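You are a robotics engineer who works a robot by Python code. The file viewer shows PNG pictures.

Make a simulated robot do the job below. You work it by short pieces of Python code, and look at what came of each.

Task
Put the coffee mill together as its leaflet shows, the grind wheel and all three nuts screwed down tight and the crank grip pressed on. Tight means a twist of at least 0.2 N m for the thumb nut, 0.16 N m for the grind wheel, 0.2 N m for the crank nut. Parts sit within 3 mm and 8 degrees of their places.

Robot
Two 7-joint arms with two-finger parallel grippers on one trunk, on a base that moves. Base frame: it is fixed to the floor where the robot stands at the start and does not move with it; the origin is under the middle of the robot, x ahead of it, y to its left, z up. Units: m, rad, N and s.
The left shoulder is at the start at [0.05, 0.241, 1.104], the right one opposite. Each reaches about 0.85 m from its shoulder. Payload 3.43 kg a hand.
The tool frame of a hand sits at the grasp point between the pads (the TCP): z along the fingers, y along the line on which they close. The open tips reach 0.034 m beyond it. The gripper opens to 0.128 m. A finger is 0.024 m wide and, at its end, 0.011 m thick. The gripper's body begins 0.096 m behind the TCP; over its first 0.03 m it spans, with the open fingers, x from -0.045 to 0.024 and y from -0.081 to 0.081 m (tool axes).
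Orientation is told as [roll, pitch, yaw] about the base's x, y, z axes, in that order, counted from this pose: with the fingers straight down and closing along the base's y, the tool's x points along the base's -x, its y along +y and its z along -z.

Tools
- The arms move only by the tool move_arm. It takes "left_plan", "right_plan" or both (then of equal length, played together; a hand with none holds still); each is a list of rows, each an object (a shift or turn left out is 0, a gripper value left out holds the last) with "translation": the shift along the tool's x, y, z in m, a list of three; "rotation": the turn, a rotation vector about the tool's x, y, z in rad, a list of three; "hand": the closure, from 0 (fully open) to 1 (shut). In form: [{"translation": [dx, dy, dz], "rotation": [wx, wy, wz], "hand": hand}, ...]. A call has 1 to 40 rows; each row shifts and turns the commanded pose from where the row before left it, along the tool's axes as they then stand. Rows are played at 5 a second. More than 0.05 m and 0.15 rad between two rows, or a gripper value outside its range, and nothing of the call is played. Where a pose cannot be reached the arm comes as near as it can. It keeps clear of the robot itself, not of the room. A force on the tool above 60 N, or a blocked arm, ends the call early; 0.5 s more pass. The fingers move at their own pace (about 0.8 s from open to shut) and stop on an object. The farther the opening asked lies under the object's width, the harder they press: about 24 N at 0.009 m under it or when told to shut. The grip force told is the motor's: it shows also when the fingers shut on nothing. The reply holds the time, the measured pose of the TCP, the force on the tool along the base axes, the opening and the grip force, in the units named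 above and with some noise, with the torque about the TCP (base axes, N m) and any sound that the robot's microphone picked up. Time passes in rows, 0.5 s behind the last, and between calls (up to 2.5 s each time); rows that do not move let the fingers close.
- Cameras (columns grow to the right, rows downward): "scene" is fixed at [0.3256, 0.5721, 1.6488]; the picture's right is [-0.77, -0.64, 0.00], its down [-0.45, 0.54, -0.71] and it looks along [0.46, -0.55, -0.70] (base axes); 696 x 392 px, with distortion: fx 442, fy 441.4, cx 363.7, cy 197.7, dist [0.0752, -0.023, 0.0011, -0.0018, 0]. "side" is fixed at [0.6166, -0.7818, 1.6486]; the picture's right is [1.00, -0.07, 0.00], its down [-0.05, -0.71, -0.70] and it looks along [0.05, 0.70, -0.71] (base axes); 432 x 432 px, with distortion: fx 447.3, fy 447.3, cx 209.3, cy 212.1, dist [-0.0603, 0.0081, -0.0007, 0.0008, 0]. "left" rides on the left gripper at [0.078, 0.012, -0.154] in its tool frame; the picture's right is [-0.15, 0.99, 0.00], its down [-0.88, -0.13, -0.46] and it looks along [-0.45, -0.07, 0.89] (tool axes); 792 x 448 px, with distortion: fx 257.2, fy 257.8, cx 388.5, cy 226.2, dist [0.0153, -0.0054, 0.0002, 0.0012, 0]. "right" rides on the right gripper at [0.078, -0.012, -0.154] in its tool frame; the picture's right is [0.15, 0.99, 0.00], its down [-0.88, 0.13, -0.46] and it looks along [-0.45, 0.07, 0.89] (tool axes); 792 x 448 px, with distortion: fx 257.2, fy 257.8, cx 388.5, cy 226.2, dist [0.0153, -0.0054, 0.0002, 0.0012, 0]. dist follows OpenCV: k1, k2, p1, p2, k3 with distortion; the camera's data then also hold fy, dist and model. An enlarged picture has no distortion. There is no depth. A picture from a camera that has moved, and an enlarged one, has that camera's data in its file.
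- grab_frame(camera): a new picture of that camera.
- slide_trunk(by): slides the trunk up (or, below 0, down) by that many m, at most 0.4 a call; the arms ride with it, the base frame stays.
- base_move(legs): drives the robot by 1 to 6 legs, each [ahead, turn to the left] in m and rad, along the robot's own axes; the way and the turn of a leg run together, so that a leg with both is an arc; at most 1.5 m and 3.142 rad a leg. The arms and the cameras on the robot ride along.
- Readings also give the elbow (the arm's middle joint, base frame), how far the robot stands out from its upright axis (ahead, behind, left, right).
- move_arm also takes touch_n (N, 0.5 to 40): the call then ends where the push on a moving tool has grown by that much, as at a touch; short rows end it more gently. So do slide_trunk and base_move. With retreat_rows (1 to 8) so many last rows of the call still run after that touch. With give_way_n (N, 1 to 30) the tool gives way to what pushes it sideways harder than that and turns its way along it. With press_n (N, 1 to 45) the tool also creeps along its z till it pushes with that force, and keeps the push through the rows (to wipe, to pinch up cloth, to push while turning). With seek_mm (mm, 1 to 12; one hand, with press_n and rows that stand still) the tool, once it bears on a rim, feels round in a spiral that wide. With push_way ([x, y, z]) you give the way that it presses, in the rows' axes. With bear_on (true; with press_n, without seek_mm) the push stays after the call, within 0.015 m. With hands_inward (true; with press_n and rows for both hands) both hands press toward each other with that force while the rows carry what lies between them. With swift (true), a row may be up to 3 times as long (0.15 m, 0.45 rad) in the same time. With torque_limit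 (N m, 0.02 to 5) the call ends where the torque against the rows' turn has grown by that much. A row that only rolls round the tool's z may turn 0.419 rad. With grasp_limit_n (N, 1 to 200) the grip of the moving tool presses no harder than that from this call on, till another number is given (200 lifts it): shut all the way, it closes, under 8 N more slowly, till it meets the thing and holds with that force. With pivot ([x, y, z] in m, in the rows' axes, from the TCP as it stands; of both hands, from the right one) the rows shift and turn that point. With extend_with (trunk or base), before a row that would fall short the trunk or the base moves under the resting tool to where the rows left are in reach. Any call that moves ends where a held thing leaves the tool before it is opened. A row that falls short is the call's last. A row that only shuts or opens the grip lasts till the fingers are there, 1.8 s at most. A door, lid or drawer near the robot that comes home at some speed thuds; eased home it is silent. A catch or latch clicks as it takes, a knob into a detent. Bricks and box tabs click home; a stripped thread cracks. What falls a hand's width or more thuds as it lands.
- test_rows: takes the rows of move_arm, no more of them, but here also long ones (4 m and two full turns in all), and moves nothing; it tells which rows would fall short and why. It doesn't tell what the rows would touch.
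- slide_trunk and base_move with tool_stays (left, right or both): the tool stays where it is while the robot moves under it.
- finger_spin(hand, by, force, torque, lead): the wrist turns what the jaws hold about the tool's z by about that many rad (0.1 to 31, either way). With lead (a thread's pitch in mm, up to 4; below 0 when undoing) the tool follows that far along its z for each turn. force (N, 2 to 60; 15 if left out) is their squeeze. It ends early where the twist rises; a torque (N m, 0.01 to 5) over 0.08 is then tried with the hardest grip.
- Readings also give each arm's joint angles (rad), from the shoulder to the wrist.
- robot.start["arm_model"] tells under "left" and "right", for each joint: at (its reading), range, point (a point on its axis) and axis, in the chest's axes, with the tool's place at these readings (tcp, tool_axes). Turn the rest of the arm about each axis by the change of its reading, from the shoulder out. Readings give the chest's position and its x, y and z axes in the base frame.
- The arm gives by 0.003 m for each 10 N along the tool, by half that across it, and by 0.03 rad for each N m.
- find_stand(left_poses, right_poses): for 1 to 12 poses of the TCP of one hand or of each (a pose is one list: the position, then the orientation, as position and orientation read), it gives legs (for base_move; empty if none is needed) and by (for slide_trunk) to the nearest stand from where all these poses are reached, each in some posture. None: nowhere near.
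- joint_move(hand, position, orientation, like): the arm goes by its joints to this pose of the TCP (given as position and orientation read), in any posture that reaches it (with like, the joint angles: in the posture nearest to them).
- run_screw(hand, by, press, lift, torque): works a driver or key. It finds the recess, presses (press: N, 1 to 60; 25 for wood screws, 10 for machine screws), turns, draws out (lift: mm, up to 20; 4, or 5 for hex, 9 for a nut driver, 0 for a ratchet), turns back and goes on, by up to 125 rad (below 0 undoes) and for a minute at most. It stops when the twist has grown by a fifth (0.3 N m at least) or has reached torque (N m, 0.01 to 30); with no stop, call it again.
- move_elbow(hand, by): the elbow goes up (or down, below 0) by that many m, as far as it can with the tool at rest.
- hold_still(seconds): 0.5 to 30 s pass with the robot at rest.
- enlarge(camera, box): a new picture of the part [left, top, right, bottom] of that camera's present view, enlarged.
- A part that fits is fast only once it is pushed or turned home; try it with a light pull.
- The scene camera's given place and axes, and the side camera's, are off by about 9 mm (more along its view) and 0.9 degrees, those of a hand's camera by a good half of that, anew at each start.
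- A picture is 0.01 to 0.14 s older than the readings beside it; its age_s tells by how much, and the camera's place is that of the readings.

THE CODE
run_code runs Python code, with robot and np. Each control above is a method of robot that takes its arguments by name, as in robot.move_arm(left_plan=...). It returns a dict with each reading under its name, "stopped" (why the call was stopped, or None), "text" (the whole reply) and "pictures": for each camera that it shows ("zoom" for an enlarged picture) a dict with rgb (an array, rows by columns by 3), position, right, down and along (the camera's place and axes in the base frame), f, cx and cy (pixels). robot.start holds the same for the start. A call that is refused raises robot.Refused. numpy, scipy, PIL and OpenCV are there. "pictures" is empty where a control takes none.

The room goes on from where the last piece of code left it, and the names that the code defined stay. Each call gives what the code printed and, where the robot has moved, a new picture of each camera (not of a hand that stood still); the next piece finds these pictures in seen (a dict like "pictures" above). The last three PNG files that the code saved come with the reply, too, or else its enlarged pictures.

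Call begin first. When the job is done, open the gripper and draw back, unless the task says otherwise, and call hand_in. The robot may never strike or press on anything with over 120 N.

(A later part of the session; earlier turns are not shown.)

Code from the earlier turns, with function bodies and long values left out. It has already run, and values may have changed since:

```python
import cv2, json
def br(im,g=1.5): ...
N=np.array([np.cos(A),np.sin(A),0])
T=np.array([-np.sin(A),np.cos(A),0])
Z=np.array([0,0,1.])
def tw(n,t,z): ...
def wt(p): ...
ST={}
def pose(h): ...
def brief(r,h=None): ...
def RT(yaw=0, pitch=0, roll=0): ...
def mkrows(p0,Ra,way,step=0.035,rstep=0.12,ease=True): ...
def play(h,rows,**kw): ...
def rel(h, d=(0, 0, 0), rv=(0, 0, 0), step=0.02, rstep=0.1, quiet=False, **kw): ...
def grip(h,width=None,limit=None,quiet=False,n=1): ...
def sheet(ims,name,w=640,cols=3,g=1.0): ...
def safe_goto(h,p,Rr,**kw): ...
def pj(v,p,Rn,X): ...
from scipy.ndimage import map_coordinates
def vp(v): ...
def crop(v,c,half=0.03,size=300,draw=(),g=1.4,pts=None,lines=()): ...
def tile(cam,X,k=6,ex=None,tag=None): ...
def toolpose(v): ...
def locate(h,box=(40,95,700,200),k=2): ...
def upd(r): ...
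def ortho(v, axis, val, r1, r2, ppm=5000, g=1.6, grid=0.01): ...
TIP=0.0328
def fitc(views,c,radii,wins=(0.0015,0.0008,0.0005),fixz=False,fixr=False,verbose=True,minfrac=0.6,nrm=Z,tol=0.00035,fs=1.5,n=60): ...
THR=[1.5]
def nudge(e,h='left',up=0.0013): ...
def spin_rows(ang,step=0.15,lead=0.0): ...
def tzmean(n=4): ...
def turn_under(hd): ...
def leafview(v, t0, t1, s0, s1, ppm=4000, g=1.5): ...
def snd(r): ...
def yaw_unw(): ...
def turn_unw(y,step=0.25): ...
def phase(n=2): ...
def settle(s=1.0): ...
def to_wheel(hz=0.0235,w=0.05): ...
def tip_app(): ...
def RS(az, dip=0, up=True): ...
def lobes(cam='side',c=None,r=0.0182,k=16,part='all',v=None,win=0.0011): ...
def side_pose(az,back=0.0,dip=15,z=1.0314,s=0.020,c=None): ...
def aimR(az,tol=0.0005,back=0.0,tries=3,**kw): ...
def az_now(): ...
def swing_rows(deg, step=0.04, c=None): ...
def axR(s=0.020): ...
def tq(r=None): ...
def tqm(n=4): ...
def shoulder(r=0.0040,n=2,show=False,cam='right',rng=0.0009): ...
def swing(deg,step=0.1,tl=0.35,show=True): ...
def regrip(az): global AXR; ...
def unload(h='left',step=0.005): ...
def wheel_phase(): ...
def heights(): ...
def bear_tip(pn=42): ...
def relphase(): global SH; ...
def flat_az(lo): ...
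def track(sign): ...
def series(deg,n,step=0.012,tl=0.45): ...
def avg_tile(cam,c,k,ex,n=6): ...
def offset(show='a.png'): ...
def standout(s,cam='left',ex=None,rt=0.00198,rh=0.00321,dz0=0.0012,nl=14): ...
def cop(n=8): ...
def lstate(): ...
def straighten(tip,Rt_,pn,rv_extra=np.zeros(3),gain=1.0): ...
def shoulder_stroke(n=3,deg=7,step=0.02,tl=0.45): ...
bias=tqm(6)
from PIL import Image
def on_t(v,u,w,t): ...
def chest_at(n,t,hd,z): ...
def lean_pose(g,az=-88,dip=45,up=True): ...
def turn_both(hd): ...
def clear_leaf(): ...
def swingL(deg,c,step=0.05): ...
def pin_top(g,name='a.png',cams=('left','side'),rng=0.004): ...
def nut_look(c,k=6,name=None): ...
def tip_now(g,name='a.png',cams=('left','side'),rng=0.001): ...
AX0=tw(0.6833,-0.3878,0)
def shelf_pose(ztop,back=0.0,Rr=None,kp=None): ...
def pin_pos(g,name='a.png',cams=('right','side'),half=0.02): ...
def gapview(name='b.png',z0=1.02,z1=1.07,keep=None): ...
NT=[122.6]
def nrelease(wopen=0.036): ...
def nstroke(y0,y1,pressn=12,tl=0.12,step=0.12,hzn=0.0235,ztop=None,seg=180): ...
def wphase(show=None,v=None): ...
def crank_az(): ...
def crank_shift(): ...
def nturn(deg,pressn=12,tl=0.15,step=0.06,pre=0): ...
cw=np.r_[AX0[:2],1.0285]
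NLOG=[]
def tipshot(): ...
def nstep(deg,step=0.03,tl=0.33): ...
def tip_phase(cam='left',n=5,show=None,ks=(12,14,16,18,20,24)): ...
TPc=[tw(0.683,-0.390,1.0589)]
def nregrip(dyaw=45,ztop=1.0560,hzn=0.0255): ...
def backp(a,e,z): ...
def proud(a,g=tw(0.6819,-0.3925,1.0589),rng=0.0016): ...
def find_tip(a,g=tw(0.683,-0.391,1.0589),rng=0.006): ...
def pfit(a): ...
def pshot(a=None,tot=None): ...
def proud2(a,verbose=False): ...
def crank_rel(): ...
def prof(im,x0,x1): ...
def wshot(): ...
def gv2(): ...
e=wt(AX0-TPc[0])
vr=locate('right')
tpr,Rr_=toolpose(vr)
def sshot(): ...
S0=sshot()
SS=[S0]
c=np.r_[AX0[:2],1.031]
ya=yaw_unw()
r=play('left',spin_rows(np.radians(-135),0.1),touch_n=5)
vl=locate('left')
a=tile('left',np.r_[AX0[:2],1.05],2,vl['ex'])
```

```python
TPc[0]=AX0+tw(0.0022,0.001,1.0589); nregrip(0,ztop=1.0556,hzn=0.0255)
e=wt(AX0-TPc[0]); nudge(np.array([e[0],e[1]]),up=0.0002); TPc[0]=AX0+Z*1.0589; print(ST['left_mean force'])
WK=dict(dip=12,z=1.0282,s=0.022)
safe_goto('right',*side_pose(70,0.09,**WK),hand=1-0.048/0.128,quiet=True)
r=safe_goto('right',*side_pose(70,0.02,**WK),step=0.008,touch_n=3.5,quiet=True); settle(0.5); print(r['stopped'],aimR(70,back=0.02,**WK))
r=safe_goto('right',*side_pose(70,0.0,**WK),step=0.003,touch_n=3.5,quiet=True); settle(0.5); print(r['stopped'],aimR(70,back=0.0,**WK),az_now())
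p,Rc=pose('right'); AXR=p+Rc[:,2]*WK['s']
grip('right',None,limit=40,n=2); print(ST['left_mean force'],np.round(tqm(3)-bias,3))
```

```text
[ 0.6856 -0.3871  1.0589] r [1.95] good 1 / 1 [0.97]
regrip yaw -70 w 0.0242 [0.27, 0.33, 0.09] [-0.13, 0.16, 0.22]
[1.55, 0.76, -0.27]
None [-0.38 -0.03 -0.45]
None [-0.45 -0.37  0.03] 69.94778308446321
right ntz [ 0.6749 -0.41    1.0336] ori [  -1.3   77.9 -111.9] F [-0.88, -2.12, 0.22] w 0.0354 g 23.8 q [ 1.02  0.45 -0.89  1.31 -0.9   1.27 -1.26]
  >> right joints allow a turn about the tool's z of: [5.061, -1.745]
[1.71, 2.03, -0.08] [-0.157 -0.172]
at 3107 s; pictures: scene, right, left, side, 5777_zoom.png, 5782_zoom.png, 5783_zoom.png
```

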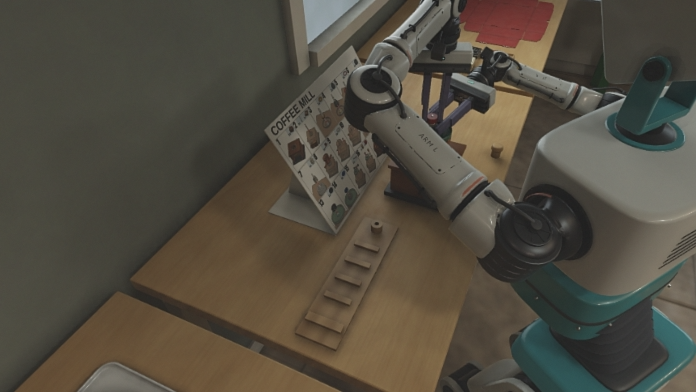

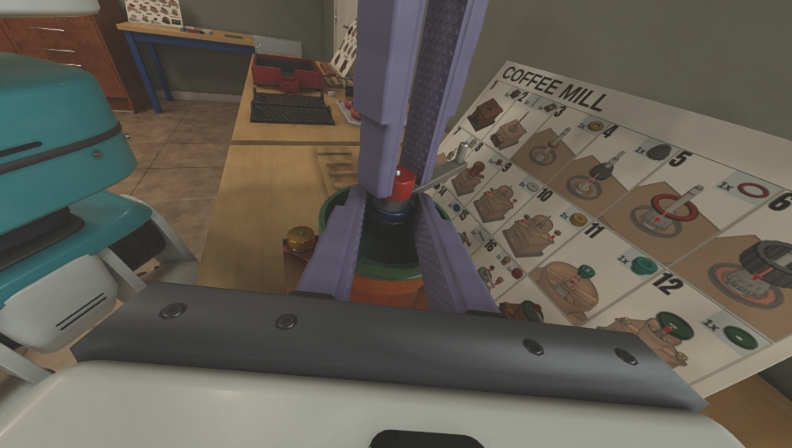

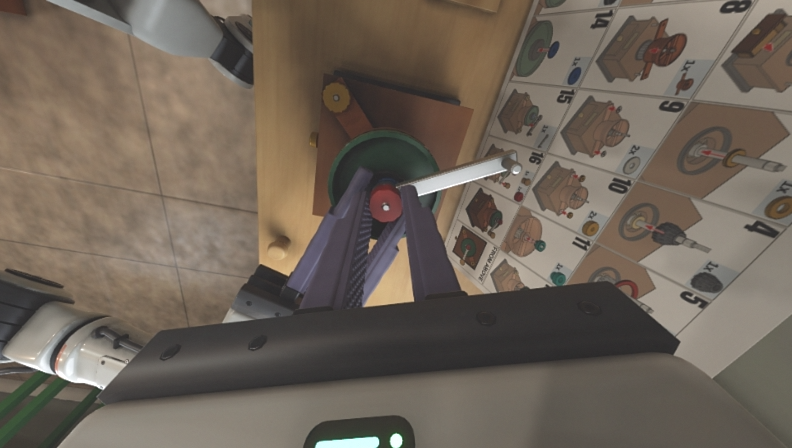

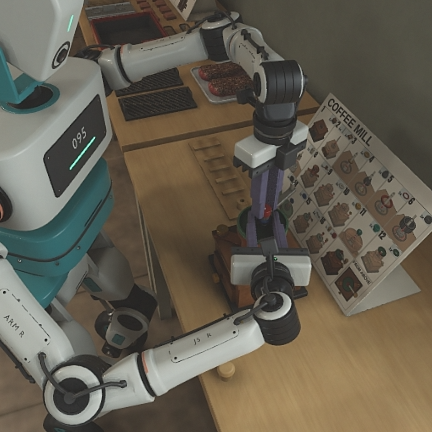

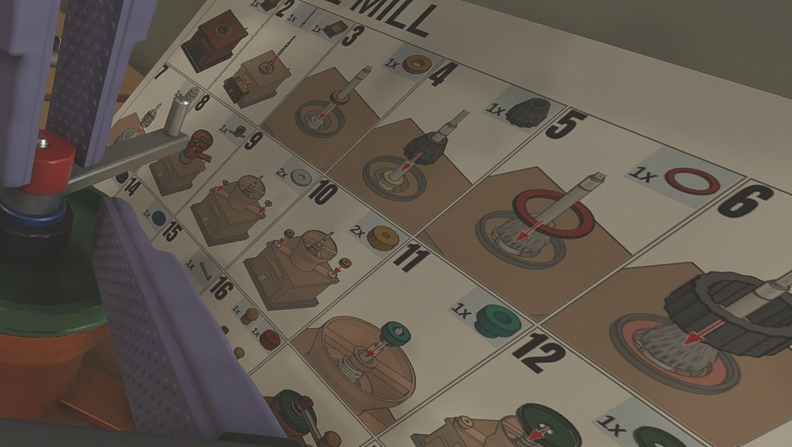

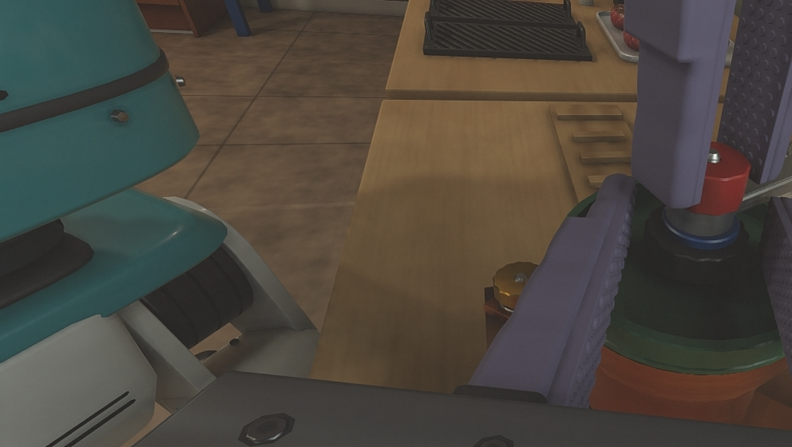

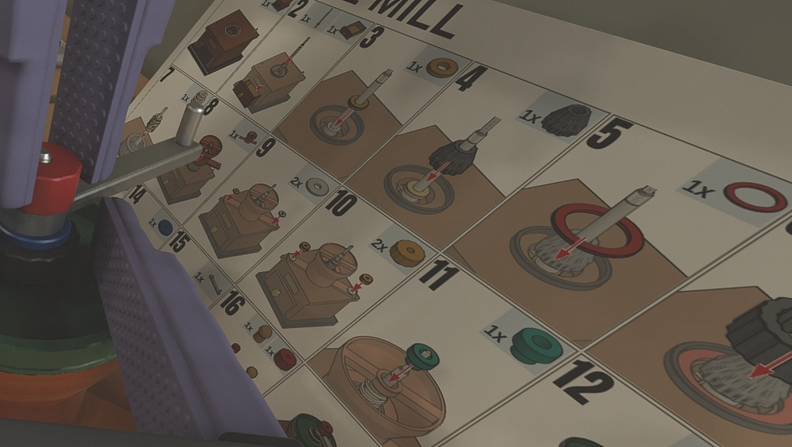

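```python
grip('right',0.046,n=1,quiet=True); turn_unw(yaw_unw()+49,step=0.08); settle(0.5); grip('right',None,limit=40,n=2); print(ST['left_mean force'],np.round(tqm(3)-bias,3),yaw_unw())
if ST['right_width']<0.035:
    yf=yaw_unw()-90; grip('left',0.034,n=1,quiet=True); turn_unw(yf); settle(0.5); TPc[0]=AX0+tw(0.0005,0.0012,1.0589); nregrip(0,ztop=1.0556,hzn=0.0255)
    vr=locate('right'); c=np.r_[AX0[:2],1.04]; sheet([crop(avg_tile('right',c,4,vr['ex'],n=3),c,0.04,700,g=1.1),crop(avg_tile('side',c,6,None,n=3),c+tw(0.005,0.02,0),0.06,700,g=1.1)],'a.png',w=700)
```

```text
right ntz [ 0.6748 -0.4074  1.0334] ori [  -1.2   77.9 -111.1] F [-0.87, 0.1, 0.98] w 0.0345 g 24.2 q [ 1.03  0.44 -0.89  1.3  -0.9   1.28 -1.26]
  >> right joints allow a turn about the tool's z of: [5.061, -1.745]
[0.94, -0.23, 2.53] [-0.003 -0.012] -21.079577951308224
[ 0.6837 -0.3875  1.0589] r [1.95] good 1 / 1 [0.75]
regrip yaw -111 w 0.0245 [0.01, 0.0, 0.24] [-0.79, -0.02, 3.51]
at 3121 s; pictures: scene, left, side, a.png
```

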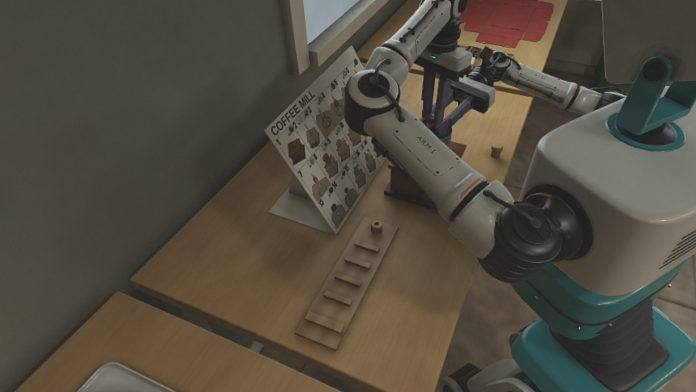

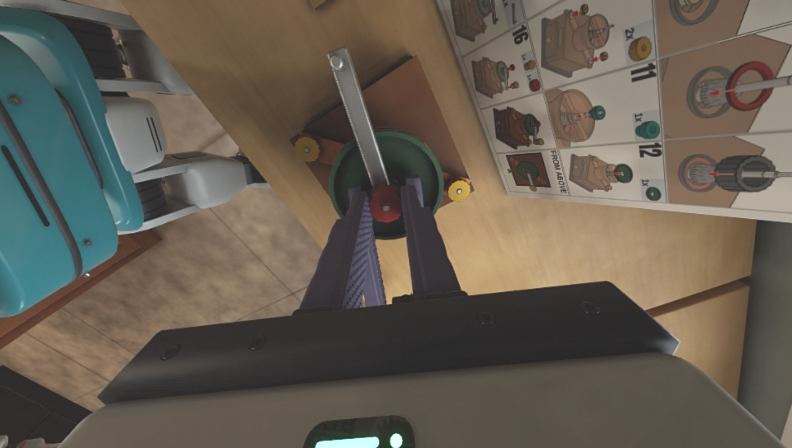

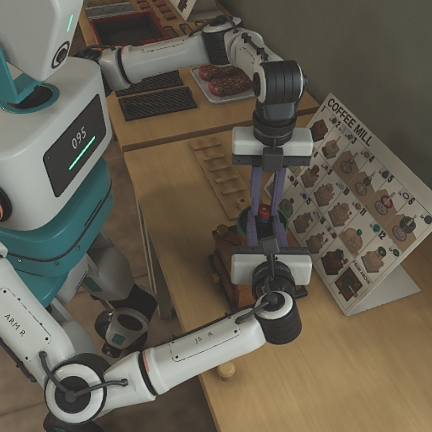

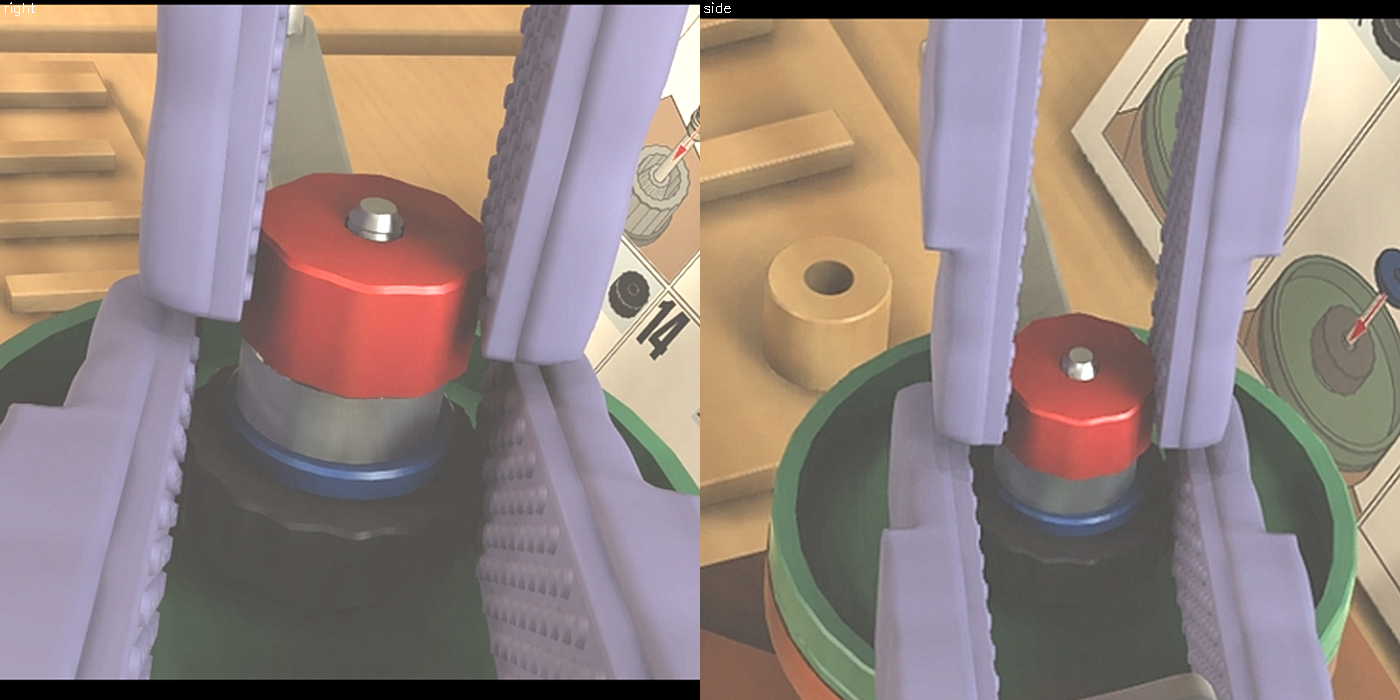

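```python
def crank_bearing(g):
    vl=locate('left'); c=AX0*[1,1,0]+0.07*(np.cos(np.radians(g))*N+np.sin(np.radians(g))*T)+Z*1.040; a=tile('left',c,2.5,vl['ex']); p_,Rn=vp(a); im=cv2.GaussianBlur(a['rgb'].astype(np.float32),(0,0),1.0)
    th=np.radians(np.arange(g-30,g+30,0.1)); ed=[]
    for rr in (0.056,0.062,0.068,0.074):
        X=AX0*[1,1,0]+rr*(np.cos(th)[:,None]*N+np.sin(th)[:,None]*T)+Z*1.040; uv=pj(a,p_,Rn,X); v=np.stack([map_coordinates(im[...,k],[uv[:,1],uv[:,0]],order=1) for k in range(3)],-1)
        grey=(np.abs(v[:,0]-v[:,2])/(v.sum(1)+10)<0.05)&(np.abs(v[:,0]-v[:,1])/(v.sum(1)+10)<0.035)
        w=int(np.degrees(0.014/rr)/0.1); s=np.convolve(grey,np.ones(w),'same'); ed.append(np.degrees(th[s>=s.max()-1].mean()))
    return round(float(np.median(ed)),1)
CK=[crank_bearing(75)]; print('crank',CK[0],'yaw',yaw_unw()); c=np.r_[AX0[:2],1.034]; RI=[avg_tile('right',c,5,vr['ex'],n=4)]
for k in range(3):
    r,t=nstep(8,step=0.025,tl=0.6); CK[0]=crank_bearing(CK[0]-4); print('    crank',CK[0]); RI.append(avg_tile('right',c,5,vr['ex'],n=4))
    if r['stopped'] or snd(r): break
Image.fromarray(np.hstack([crop(u,c,0.026,450,g=1.6) for u in RI])).save('a.png')
```

```text
crank 77.6 yaw -111.14854334587363
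total 1240 yaw -119 R 0.35 0.27 L 0.38 0.30 FL [0.51, 0.01, -0.21] w 0.0245 0.0345 []
    crank 70.1
total 1248 yaw -127 R 0.31 0.25 L 0.38 0.30 FL [0.63, 0.02, -0.15] w 0.0245 0.0345 []
    crank 62.5
total 1255 yaw -135 R 0.34 0.18 L 0.35 0.22 FL [0.56, -0.01, -0.06] w 0.0245 0.0345 []
leaflet not seen 9
    crank 55.1
at 3129 s; pictures: scene, left, side, a.png
```

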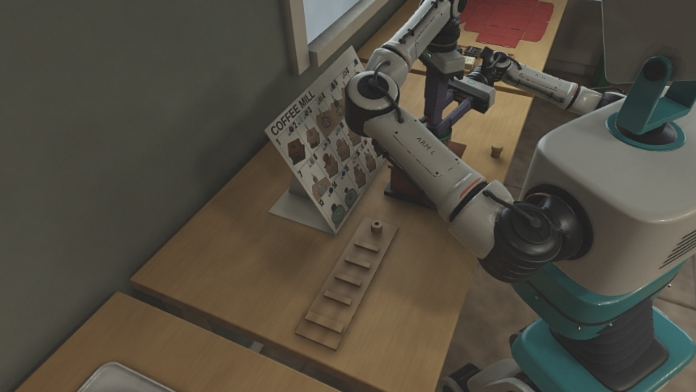

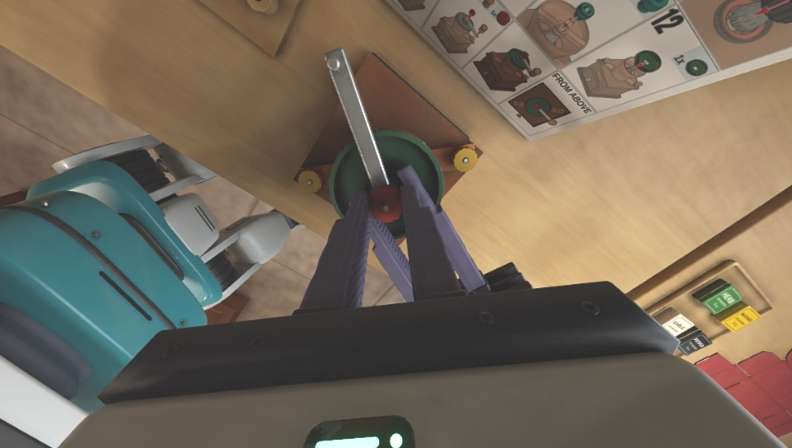

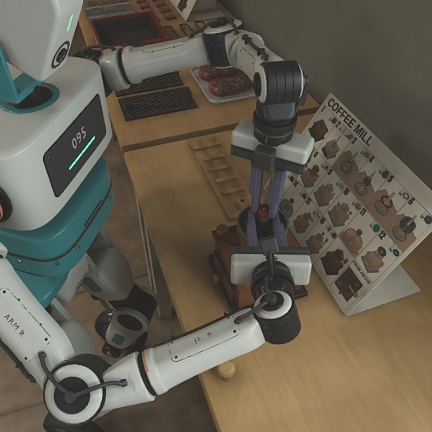

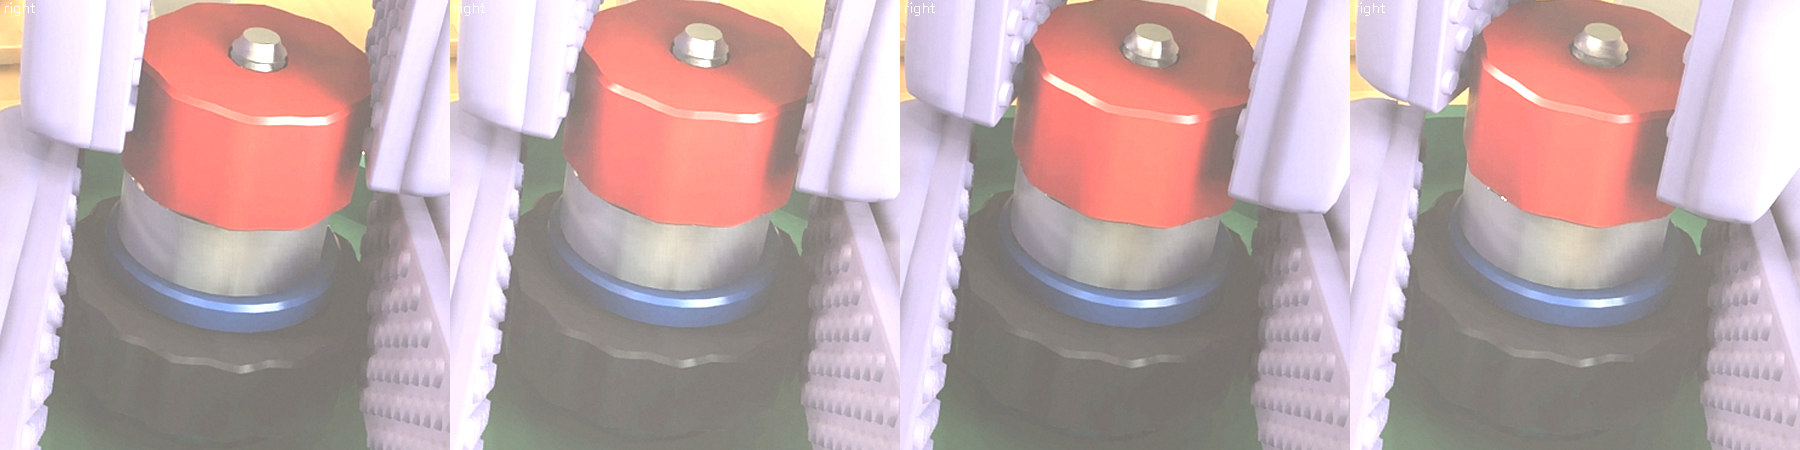

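```python
def tip_px(a):
    ct=find_tip(a); th=THR[0]; THR[0]=2.0
    ct,_,gd=fitc([a],ct,[(0.00195,'all')],wins=(0.0003,0.0002),fixz=True,fixr=True,minfrac=0.4,verbose=False,n=120,tol=0.0001); THR[0]=th
    return pj(a,*vp(a),ct)[0],ct
def patch_shift(a,b,X,hw,hh):
    # where the patch round X in a lies in b (pixels), by normalised correlation
    ga=cv2.GaussianBlur(a['rgb'].astype(np.float32).mean(2),(0,0),1.0); gb=cv2.GaussianBlur(b['rgb'].astype(np.float32).mean(2),(0,0),1.0)
    ga=ga-cv2.GaussianBlur(ga,(0,0),5); gb=gb-cv2.GaussianBlur(gb,(0,0),5)
    u,v=np.round(pj(a,*vp(a),X)[0]).astype(int); u2,v2=np.round(pj(b,*vp(b),X)[0]).astype(int); m=14
    R_=cv2.matchTemplate(gb[v2-hh-m:v2+hh+m,u2-hw-m:u2+hw+m],ga[v-hh:v+hh,u-hw:u+hw],cv2.TM_CCOEFF_NORMED); j,i=np.unravel_index(R_.argmax(),R_.shape)
    sub=lambda y0,y1,y2:0.5*(y0-y2)/(y0-2*y1+y2)
    return np.array([u2-m+i+sub(*R_[j,i-1:i+2]),v2-m+j+sub(*R_[j-1:j+2,i])]),R_.max()
def wheel_drop(ref,a):
    p_=vp(ref)[0]; hv=(AX0-p_)*[1,1,0]; hv/=np.linalg.norm(hv); X=AX0*[1,1,0]-hv*0.0178+Z*1.0275
    q,sc=patch_shift(ref,a,X,48,13); tq_,ct=tip_px(a); up=pj(a,*vp(a),X+Z*0.001)[0]-pj(a,*vp(a),X)[0]
    return float((tq_-q)@up/(up@up)),float((tq_-q)@np.array([-up[1],up[0]])/(up@up)),sc
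for a in RI: print(np.round(wheel_drop(RI[0],a),3),np.round(proud2(a),3))
```

```text
[46.155  0.23   1.   ] [2.484 0.022 2.685]
[46.11  -0.12   0.978] [2.492 0.027 2.682]
[46.124 -0.167  0.962] [2.502 0.044 2.68 ]
[46.158 -0.149  0.975] [2.555 0.022 2.671]
at 3129 s; pictures: none, as the robot has not moved
```

```python
nregrip(45,ztop=1.0556,hzn=0.0250)
for k in range(2):
    r,t=nstep(8,step=0.025,tl=0.55); CK[0]=crank_bearing(CK[0]-7); a=avg_tile('right',np.r_[AX0[:2],1.034],5,vr['ex'],n=4); print('    crank',CK[0],np.round(wheel_drop(RI[0],a),3))
    if r['stopped'] or snd(r): break
```

```text
[ 0.6839 -0.3878  1.0589] r [1.95] good 1 / 1 [0.87]
regrip yaw -89 w 0.0242 [-0.29, -0.23, -0.07] [-0.75, 0.51, 3.28]
total 1263 yaw -97 R 0.34 0.20 L 0.36 0.25 FL [0.31, 0.03, 0.44] w 0.0242 0.0345 []
    crank 48.2 [46.176 -0.081  0.986]
total 1270 yaw -105 R 0.46 0.29 L 0.51 0.29 FL [1.14, -0.17, 2.45] w 0.0243 0.0345 []
    crank 41.6 [45.93  -0.112  0.985]
at 3142 s; pictures: scene, left, side, 5936_zoom.png, 5937_zoom.png, 5938_zoom.png
```

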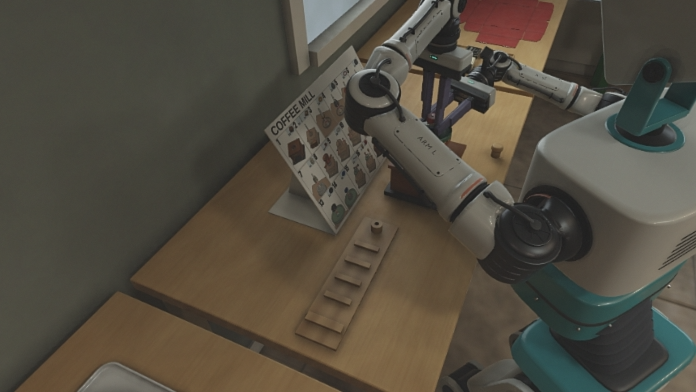

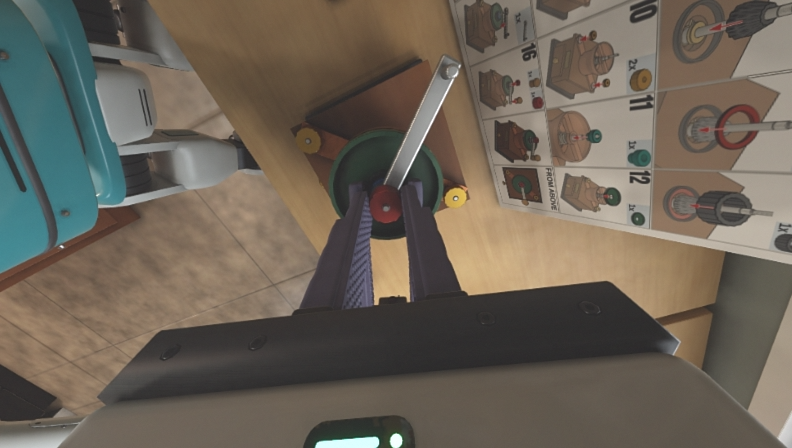

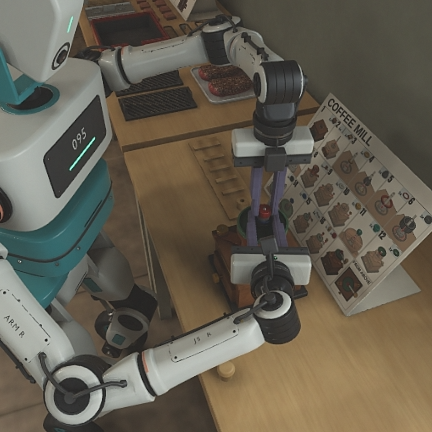

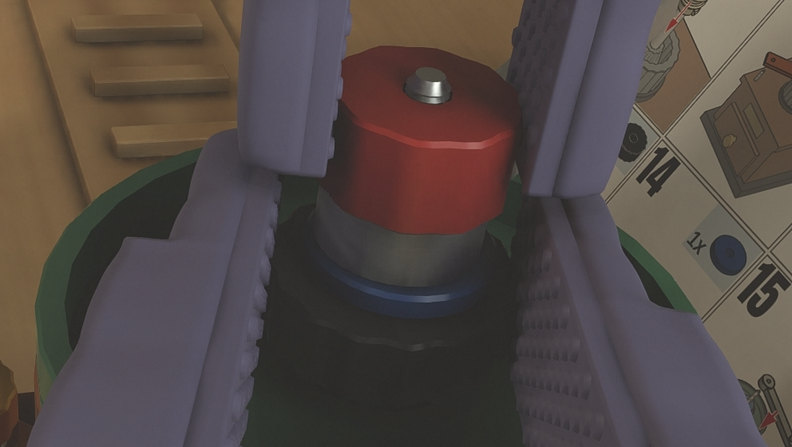

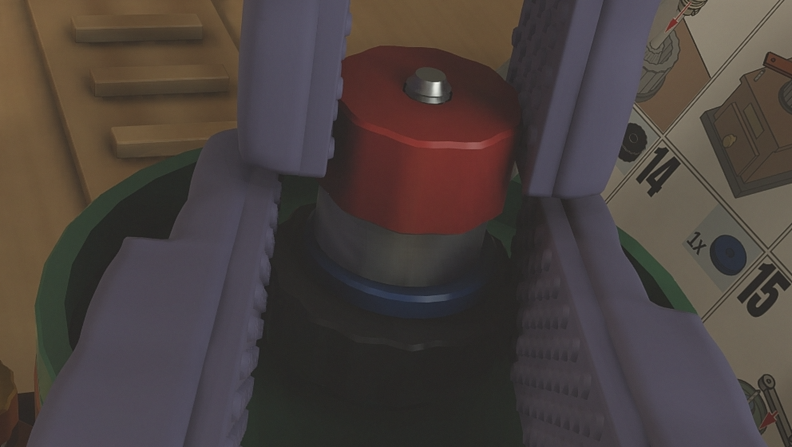

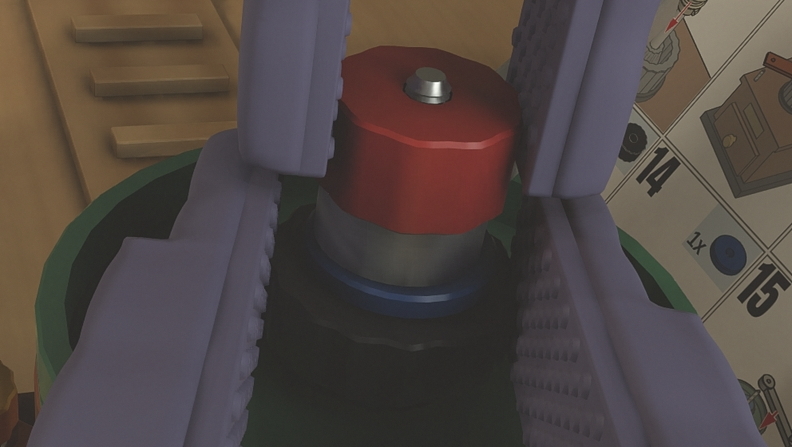

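```python
print(np.round(tqm(3)-bias,3),ST['left_mean force'],ST['right_mean force'])
vl=locate('left'); c=AX0+tw(0.018,0.008,1.038); a=avg_tile('left',c,6,vl['ex'],n=4); b=avg_tile('right',c,6,vr['ex'],n=4); s=avg_tile('side',c,6,None,n=4)
Image.fromarray(np.hstack([crop(a,c,0.02,600,g=1.3),crop(b,c,0.02,600,g=1.3),crop(s,c,0.025,600,g=1.3)])).save('a.png')
```

```text
[-0.15  -0.148] [0.67, -0.29, 2.18] [-0.78, 0.5, 3.17]
at 3144 s; pictures: scene, side, a.png
```

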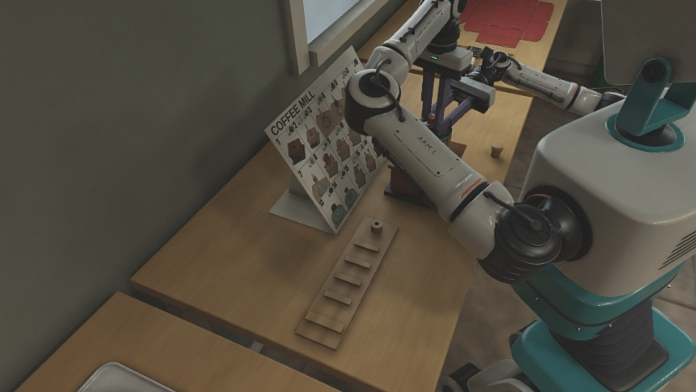

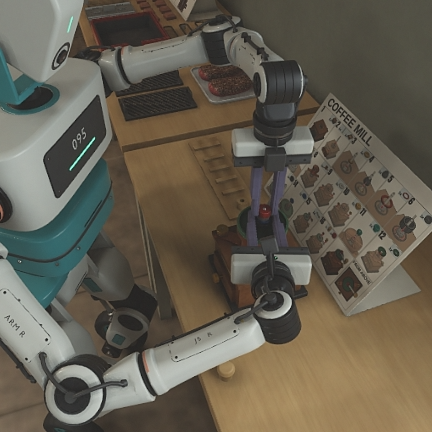

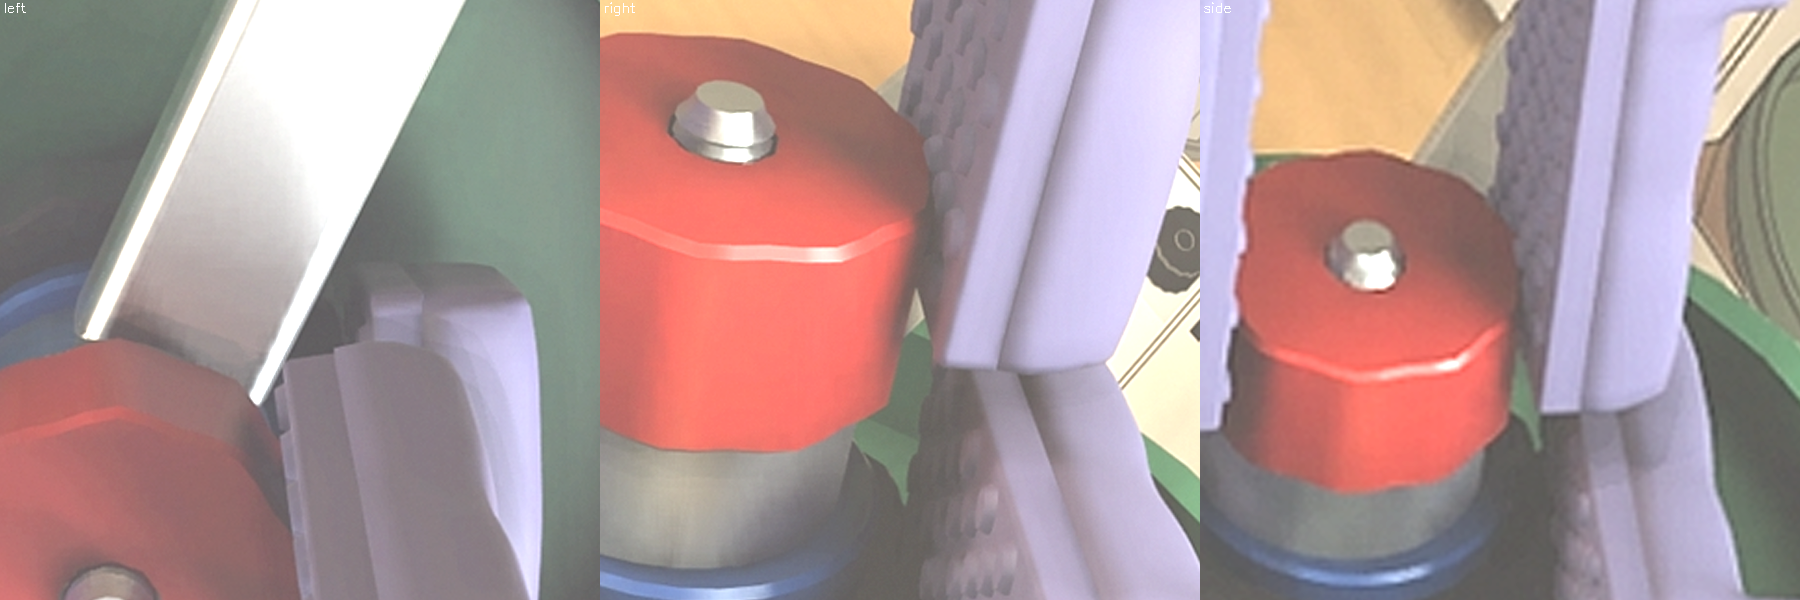

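```python
import inspect, time
r=robot.hold_still(seconds=0.5)
print(r['text'])
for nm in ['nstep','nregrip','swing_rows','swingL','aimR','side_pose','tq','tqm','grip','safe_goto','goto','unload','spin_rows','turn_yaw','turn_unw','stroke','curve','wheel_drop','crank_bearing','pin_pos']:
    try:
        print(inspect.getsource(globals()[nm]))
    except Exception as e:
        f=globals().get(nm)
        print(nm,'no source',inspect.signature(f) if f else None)
```

```text
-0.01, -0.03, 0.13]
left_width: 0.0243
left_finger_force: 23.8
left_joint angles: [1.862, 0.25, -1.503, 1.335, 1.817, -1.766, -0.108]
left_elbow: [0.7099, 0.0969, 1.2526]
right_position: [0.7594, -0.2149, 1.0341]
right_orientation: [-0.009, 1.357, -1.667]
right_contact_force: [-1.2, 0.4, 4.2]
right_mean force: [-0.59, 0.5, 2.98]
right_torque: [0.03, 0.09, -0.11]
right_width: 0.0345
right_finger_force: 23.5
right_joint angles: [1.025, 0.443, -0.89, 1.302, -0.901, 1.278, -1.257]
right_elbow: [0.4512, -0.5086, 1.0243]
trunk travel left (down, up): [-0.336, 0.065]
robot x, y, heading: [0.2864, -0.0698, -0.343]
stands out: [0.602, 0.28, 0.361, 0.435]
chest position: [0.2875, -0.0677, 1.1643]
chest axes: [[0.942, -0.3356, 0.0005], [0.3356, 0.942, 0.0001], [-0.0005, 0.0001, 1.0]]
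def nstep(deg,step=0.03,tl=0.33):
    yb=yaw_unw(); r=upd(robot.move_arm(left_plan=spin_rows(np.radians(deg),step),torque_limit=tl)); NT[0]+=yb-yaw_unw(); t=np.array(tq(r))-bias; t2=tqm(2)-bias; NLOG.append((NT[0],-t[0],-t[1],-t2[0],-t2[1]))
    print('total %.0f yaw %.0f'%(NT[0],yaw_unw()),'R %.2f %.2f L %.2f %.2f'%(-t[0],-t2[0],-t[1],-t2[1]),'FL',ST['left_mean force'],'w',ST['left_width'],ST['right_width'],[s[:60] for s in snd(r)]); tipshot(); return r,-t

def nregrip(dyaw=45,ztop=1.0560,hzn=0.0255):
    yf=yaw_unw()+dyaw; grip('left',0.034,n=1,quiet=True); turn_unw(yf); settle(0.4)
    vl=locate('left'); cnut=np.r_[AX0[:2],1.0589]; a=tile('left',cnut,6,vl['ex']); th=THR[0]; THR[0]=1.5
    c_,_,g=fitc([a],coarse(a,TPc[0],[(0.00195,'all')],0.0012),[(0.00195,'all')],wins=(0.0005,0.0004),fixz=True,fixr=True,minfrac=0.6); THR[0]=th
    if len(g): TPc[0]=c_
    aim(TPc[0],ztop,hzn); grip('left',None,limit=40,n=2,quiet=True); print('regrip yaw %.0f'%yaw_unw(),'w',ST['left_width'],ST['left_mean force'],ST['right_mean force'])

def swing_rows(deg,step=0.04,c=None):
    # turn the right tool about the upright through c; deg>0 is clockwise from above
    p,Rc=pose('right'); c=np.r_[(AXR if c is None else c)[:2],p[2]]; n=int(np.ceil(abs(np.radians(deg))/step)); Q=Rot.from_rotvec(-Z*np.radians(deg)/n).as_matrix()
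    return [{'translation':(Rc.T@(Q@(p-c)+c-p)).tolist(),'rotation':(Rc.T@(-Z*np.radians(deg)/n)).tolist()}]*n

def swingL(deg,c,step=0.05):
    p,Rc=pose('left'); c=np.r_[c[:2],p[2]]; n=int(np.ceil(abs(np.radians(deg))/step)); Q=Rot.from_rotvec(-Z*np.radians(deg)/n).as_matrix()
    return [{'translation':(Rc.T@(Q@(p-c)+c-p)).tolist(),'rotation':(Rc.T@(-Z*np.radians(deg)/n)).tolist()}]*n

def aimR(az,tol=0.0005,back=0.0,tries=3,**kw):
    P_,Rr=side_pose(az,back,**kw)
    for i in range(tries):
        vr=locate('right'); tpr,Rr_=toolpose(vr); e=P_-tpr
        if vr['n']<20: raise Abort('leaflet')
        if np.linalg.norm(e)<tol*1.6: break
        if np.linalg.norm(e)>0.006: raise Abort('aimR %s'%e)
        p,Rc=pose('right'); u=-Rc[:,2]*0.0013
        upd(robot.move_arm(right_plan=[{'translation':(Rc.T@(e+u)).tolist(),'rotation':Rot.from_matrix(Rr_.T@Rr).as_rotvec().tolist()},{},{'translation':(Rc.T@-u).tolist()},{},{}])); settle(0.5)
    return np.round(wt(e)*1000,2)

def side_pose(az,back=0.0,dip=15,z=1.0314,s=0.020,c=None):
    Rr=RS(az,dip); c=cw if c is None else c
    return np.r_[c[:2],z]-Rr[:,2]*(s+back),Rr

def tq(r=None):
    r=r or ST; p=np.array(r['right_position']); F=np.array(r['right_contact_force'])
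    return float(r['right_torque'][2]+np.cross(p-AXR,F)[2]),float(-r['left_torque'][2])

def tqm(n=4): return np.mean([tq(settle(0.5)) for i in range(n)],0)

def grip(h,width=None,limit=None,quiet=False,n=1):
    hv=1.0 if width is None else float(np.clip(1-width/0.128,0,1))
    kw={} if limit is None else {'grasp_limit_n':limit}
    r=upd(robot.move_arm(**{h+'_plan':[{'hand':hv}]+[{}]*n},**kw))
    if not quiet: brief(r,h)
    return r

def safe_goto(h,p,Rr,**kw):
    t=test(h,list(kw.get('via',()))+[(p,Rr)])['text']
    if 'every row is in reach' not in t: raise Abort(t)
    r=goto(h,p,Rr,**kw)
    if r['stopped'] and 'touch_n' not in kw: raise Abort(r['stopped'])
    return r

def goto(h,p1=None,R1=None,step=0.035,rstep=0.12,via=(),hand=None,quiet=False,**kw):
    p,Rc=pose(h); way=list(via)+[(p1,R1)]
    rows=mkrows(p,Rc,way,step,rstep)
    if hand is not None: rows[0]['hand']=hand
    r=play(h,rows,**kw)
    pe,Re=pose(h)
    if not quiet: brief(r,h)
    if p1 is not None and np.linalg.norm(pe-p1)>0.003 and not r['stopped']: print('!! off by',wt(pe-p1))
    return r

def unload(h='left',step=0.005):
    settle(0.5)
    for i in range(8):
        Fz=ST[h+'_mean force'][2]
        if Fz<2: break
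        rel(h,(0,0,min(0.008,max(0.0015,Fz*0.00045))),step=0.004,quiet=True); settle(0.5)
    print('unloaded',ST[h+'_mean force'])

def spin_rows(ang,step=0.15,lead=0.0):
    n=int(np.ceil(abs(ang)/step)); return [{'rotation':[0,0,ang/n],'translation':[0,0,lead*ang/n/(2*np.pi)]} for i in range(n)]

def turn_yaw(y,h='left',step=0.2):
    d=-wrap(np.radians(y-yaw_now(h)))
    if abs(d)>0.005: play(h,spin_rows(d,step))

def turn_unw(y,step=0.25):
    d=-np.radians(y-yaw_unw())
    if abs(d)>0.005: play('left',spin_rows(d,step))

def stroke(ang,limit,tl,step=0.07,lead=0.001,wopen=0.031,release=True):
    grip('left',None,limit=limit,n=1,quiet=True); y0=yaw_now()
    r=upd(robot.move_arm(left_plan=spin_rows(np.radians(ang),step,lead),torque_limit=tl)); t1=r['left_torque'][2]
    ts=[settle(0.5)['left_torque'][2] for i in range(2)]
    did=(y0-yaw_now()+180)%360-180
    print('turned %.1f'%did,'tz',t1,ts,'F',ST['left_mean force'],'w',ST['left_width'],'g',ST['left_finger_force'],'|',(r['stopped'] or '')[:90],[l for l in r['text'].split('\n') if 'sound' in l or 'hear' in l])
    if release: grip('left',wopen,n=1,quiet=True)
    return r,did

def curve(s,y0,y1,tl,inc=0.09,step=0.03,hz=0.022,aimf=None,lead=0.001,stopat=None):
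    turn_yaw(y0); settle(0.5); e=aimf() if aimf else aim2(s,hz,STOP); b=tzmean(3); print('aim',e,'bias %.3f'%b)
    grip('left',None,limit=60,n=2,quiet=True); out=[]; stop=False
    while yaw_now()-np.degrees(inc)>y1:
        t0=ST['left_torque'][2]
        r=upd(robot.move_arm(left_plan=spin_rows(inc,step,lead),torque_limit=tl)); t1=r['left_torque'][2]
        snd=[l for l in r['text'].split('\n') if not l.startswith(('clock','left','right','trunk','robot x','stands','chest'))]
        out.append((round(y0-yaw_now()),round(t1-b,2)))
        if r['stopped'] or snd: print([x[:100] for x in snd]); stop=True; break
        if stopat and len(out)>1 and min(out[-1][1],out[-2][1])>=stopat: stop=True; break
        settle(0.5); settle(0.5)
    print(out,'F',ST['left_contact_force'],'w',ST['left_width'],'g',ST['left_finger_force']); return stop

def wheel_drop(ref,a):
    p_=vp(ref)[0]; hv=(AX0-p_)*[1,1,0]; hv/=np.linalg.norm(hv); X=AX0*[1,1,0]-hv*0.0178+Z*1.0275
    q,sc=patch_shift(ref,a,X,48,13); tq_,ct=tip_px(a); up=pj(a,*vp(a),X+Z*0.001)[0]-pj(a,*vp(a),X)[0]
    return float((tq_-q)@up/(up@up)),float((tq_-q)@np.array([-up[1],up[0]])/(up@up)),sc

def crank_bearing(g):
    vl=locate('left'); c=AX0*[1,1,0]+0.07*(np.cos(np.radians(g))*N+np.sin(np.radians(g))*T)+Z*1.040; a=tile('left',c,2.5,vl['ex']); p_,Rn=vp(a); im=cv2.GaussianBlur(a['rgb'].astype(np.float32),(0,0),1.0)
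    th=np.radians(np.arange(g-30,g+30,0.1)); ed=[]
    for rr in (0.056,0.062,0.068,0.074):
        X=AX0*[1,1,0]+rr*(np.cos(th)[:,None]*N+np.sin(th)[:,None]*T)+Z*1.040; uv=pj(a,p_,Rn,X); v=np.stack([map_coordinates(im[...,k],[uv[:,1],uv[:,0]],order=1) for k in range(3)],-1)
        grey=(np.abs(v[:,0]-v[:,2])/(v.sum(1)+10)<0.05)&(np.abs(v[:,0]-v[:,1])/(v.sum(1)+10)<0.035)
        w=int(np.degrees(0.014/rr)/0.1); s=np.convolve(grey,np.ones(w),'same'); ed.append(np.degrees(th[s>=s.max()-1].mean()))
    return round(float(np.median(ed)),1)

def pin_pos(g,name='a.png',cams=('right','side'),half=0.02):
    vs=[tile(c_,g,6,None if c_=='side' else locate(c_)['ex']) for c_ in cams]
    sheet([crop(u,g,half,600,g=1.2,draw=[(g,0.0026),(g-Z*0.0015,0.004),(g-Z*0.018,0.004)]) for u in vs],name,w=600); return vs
at 3144 s; pictures: scene, side
```

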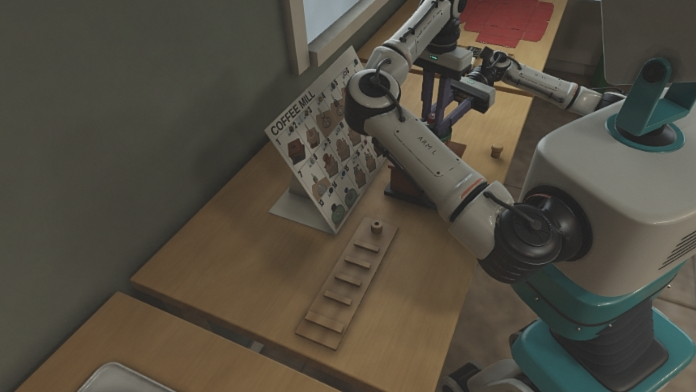

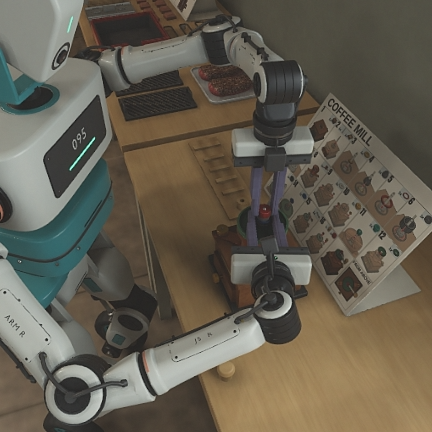

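```python
for x in NLOG: print(np.round(x,3))
print(bias, NT, AXR, wt(AXR), wt(cw), WK)
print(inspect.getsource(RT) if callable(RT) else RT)
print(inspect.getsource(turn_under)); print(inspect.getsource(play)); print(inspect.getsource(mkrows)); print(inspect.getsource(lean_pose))
import os; print([f for f in os.listdir('.') if f.endswith('.png')], os.getcwd())
```

```text
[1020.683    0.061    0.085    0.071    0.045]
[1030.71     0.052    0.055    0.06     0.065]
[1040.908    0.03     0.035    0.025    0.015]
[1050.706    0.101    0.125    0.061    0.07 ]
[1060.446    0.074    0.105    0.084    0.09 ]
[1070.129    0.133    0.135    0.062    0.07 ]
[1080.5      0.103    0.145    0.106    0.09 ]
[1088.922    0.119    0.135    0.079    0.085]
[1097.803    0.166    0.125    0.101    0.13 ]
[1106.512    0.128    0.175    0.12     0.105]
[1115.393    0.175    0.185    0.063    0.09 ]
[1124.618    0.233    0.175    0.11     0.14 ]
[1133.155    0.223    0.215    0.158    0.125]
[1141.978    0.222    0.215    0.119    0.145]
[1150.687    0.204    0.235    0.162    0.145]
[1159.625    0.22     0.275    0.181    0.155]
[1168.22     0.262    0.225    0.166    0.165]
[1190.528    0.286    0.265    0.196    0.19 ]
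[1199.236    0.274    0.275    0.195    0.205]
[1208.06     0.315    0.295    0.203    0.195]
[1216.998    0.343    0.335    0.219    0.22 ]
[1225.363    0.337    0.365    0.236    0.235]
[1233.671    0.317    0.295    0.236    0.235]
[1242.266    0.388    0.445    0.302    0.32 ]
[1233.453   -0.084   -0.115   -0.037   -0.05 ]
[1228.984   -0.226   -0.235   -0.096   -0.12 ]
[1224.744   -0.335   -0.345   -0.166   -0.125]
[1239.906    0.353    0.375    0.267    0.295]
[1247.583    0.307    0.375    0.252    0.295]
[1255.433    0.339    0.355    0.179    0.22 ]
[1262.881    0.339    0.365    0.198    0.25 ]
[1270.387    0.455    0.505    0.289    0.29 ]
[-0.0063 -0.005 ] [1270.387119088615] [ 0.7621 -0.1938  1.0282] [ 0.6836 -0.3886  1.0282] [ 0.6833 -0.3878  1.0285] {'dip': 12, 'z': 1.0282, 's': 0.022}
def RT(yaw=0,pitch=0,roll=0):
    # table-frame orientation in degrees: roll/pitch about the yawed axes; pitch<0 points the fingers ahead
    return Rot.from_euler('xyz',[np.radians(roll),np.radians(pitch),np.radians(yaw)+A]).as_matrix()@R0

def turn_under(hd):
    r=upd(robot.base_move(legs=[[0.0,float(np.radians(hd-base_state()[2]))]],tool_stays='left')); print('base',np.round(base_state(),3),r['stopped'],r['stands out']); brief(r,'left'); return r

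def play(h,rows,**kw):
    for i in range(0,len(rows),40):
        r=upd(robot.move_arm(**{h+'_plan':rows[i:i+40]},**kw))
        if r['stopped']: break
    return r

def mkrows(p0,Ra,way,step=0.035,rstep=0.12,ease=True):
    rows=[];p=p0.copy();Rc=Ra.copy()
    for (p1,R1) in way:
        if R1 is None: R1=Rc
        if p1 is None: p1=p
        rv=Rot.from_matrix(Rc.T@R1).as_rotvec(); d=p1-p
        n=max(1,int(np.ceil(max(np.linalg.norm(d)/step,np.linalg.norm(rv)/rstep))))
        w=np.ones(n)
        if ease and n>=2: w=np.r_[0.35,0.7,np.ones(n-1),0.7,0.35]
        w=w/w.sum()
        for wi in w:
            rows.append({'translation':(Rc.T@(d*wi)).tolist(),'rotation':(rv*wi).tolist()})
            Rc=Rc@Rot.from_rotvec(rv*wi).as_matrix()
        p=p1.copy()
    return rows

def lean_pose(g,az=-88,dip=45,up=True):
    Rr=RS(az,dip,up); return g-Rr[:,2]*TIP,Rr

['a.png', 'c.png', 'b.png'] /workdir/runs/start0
at 3144 s; pictures: none, as the robot has not moved
```

```python
settle(0.5)
vl=locate('left'); print(vl['n'])
up=tw(0.967-0.817,0,1.106-0.841); L=np.linalg.norm(up); up/=L
ims=[]
for cam in ('left','right'):
    c=tw(0.817,-0.44,0.841)+up*0.07
    v=tile(cam,c,3,locate(cam)['ex'])
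    ims.append(leafview(v,-0.32,-0.55,0.0,0.15,ppm=4000))
Image.fromarray(np.vstack(ims)).save('a.png')
a=tile('right',np.r_[AX0[:2],1.04],4,locate('right')['ex']); Image.fromarray(br(a['rgb'],1.5)).save('b.png')
a=tile('left',np.r_[AX0[:2],1.04],2,vl['ex']); Image.fromarray(br(a['rgb'],1.5)).save('c.png')
```

```text
70
at 3145 s; pictures: scene, side, a.png, b.png, c.png
```

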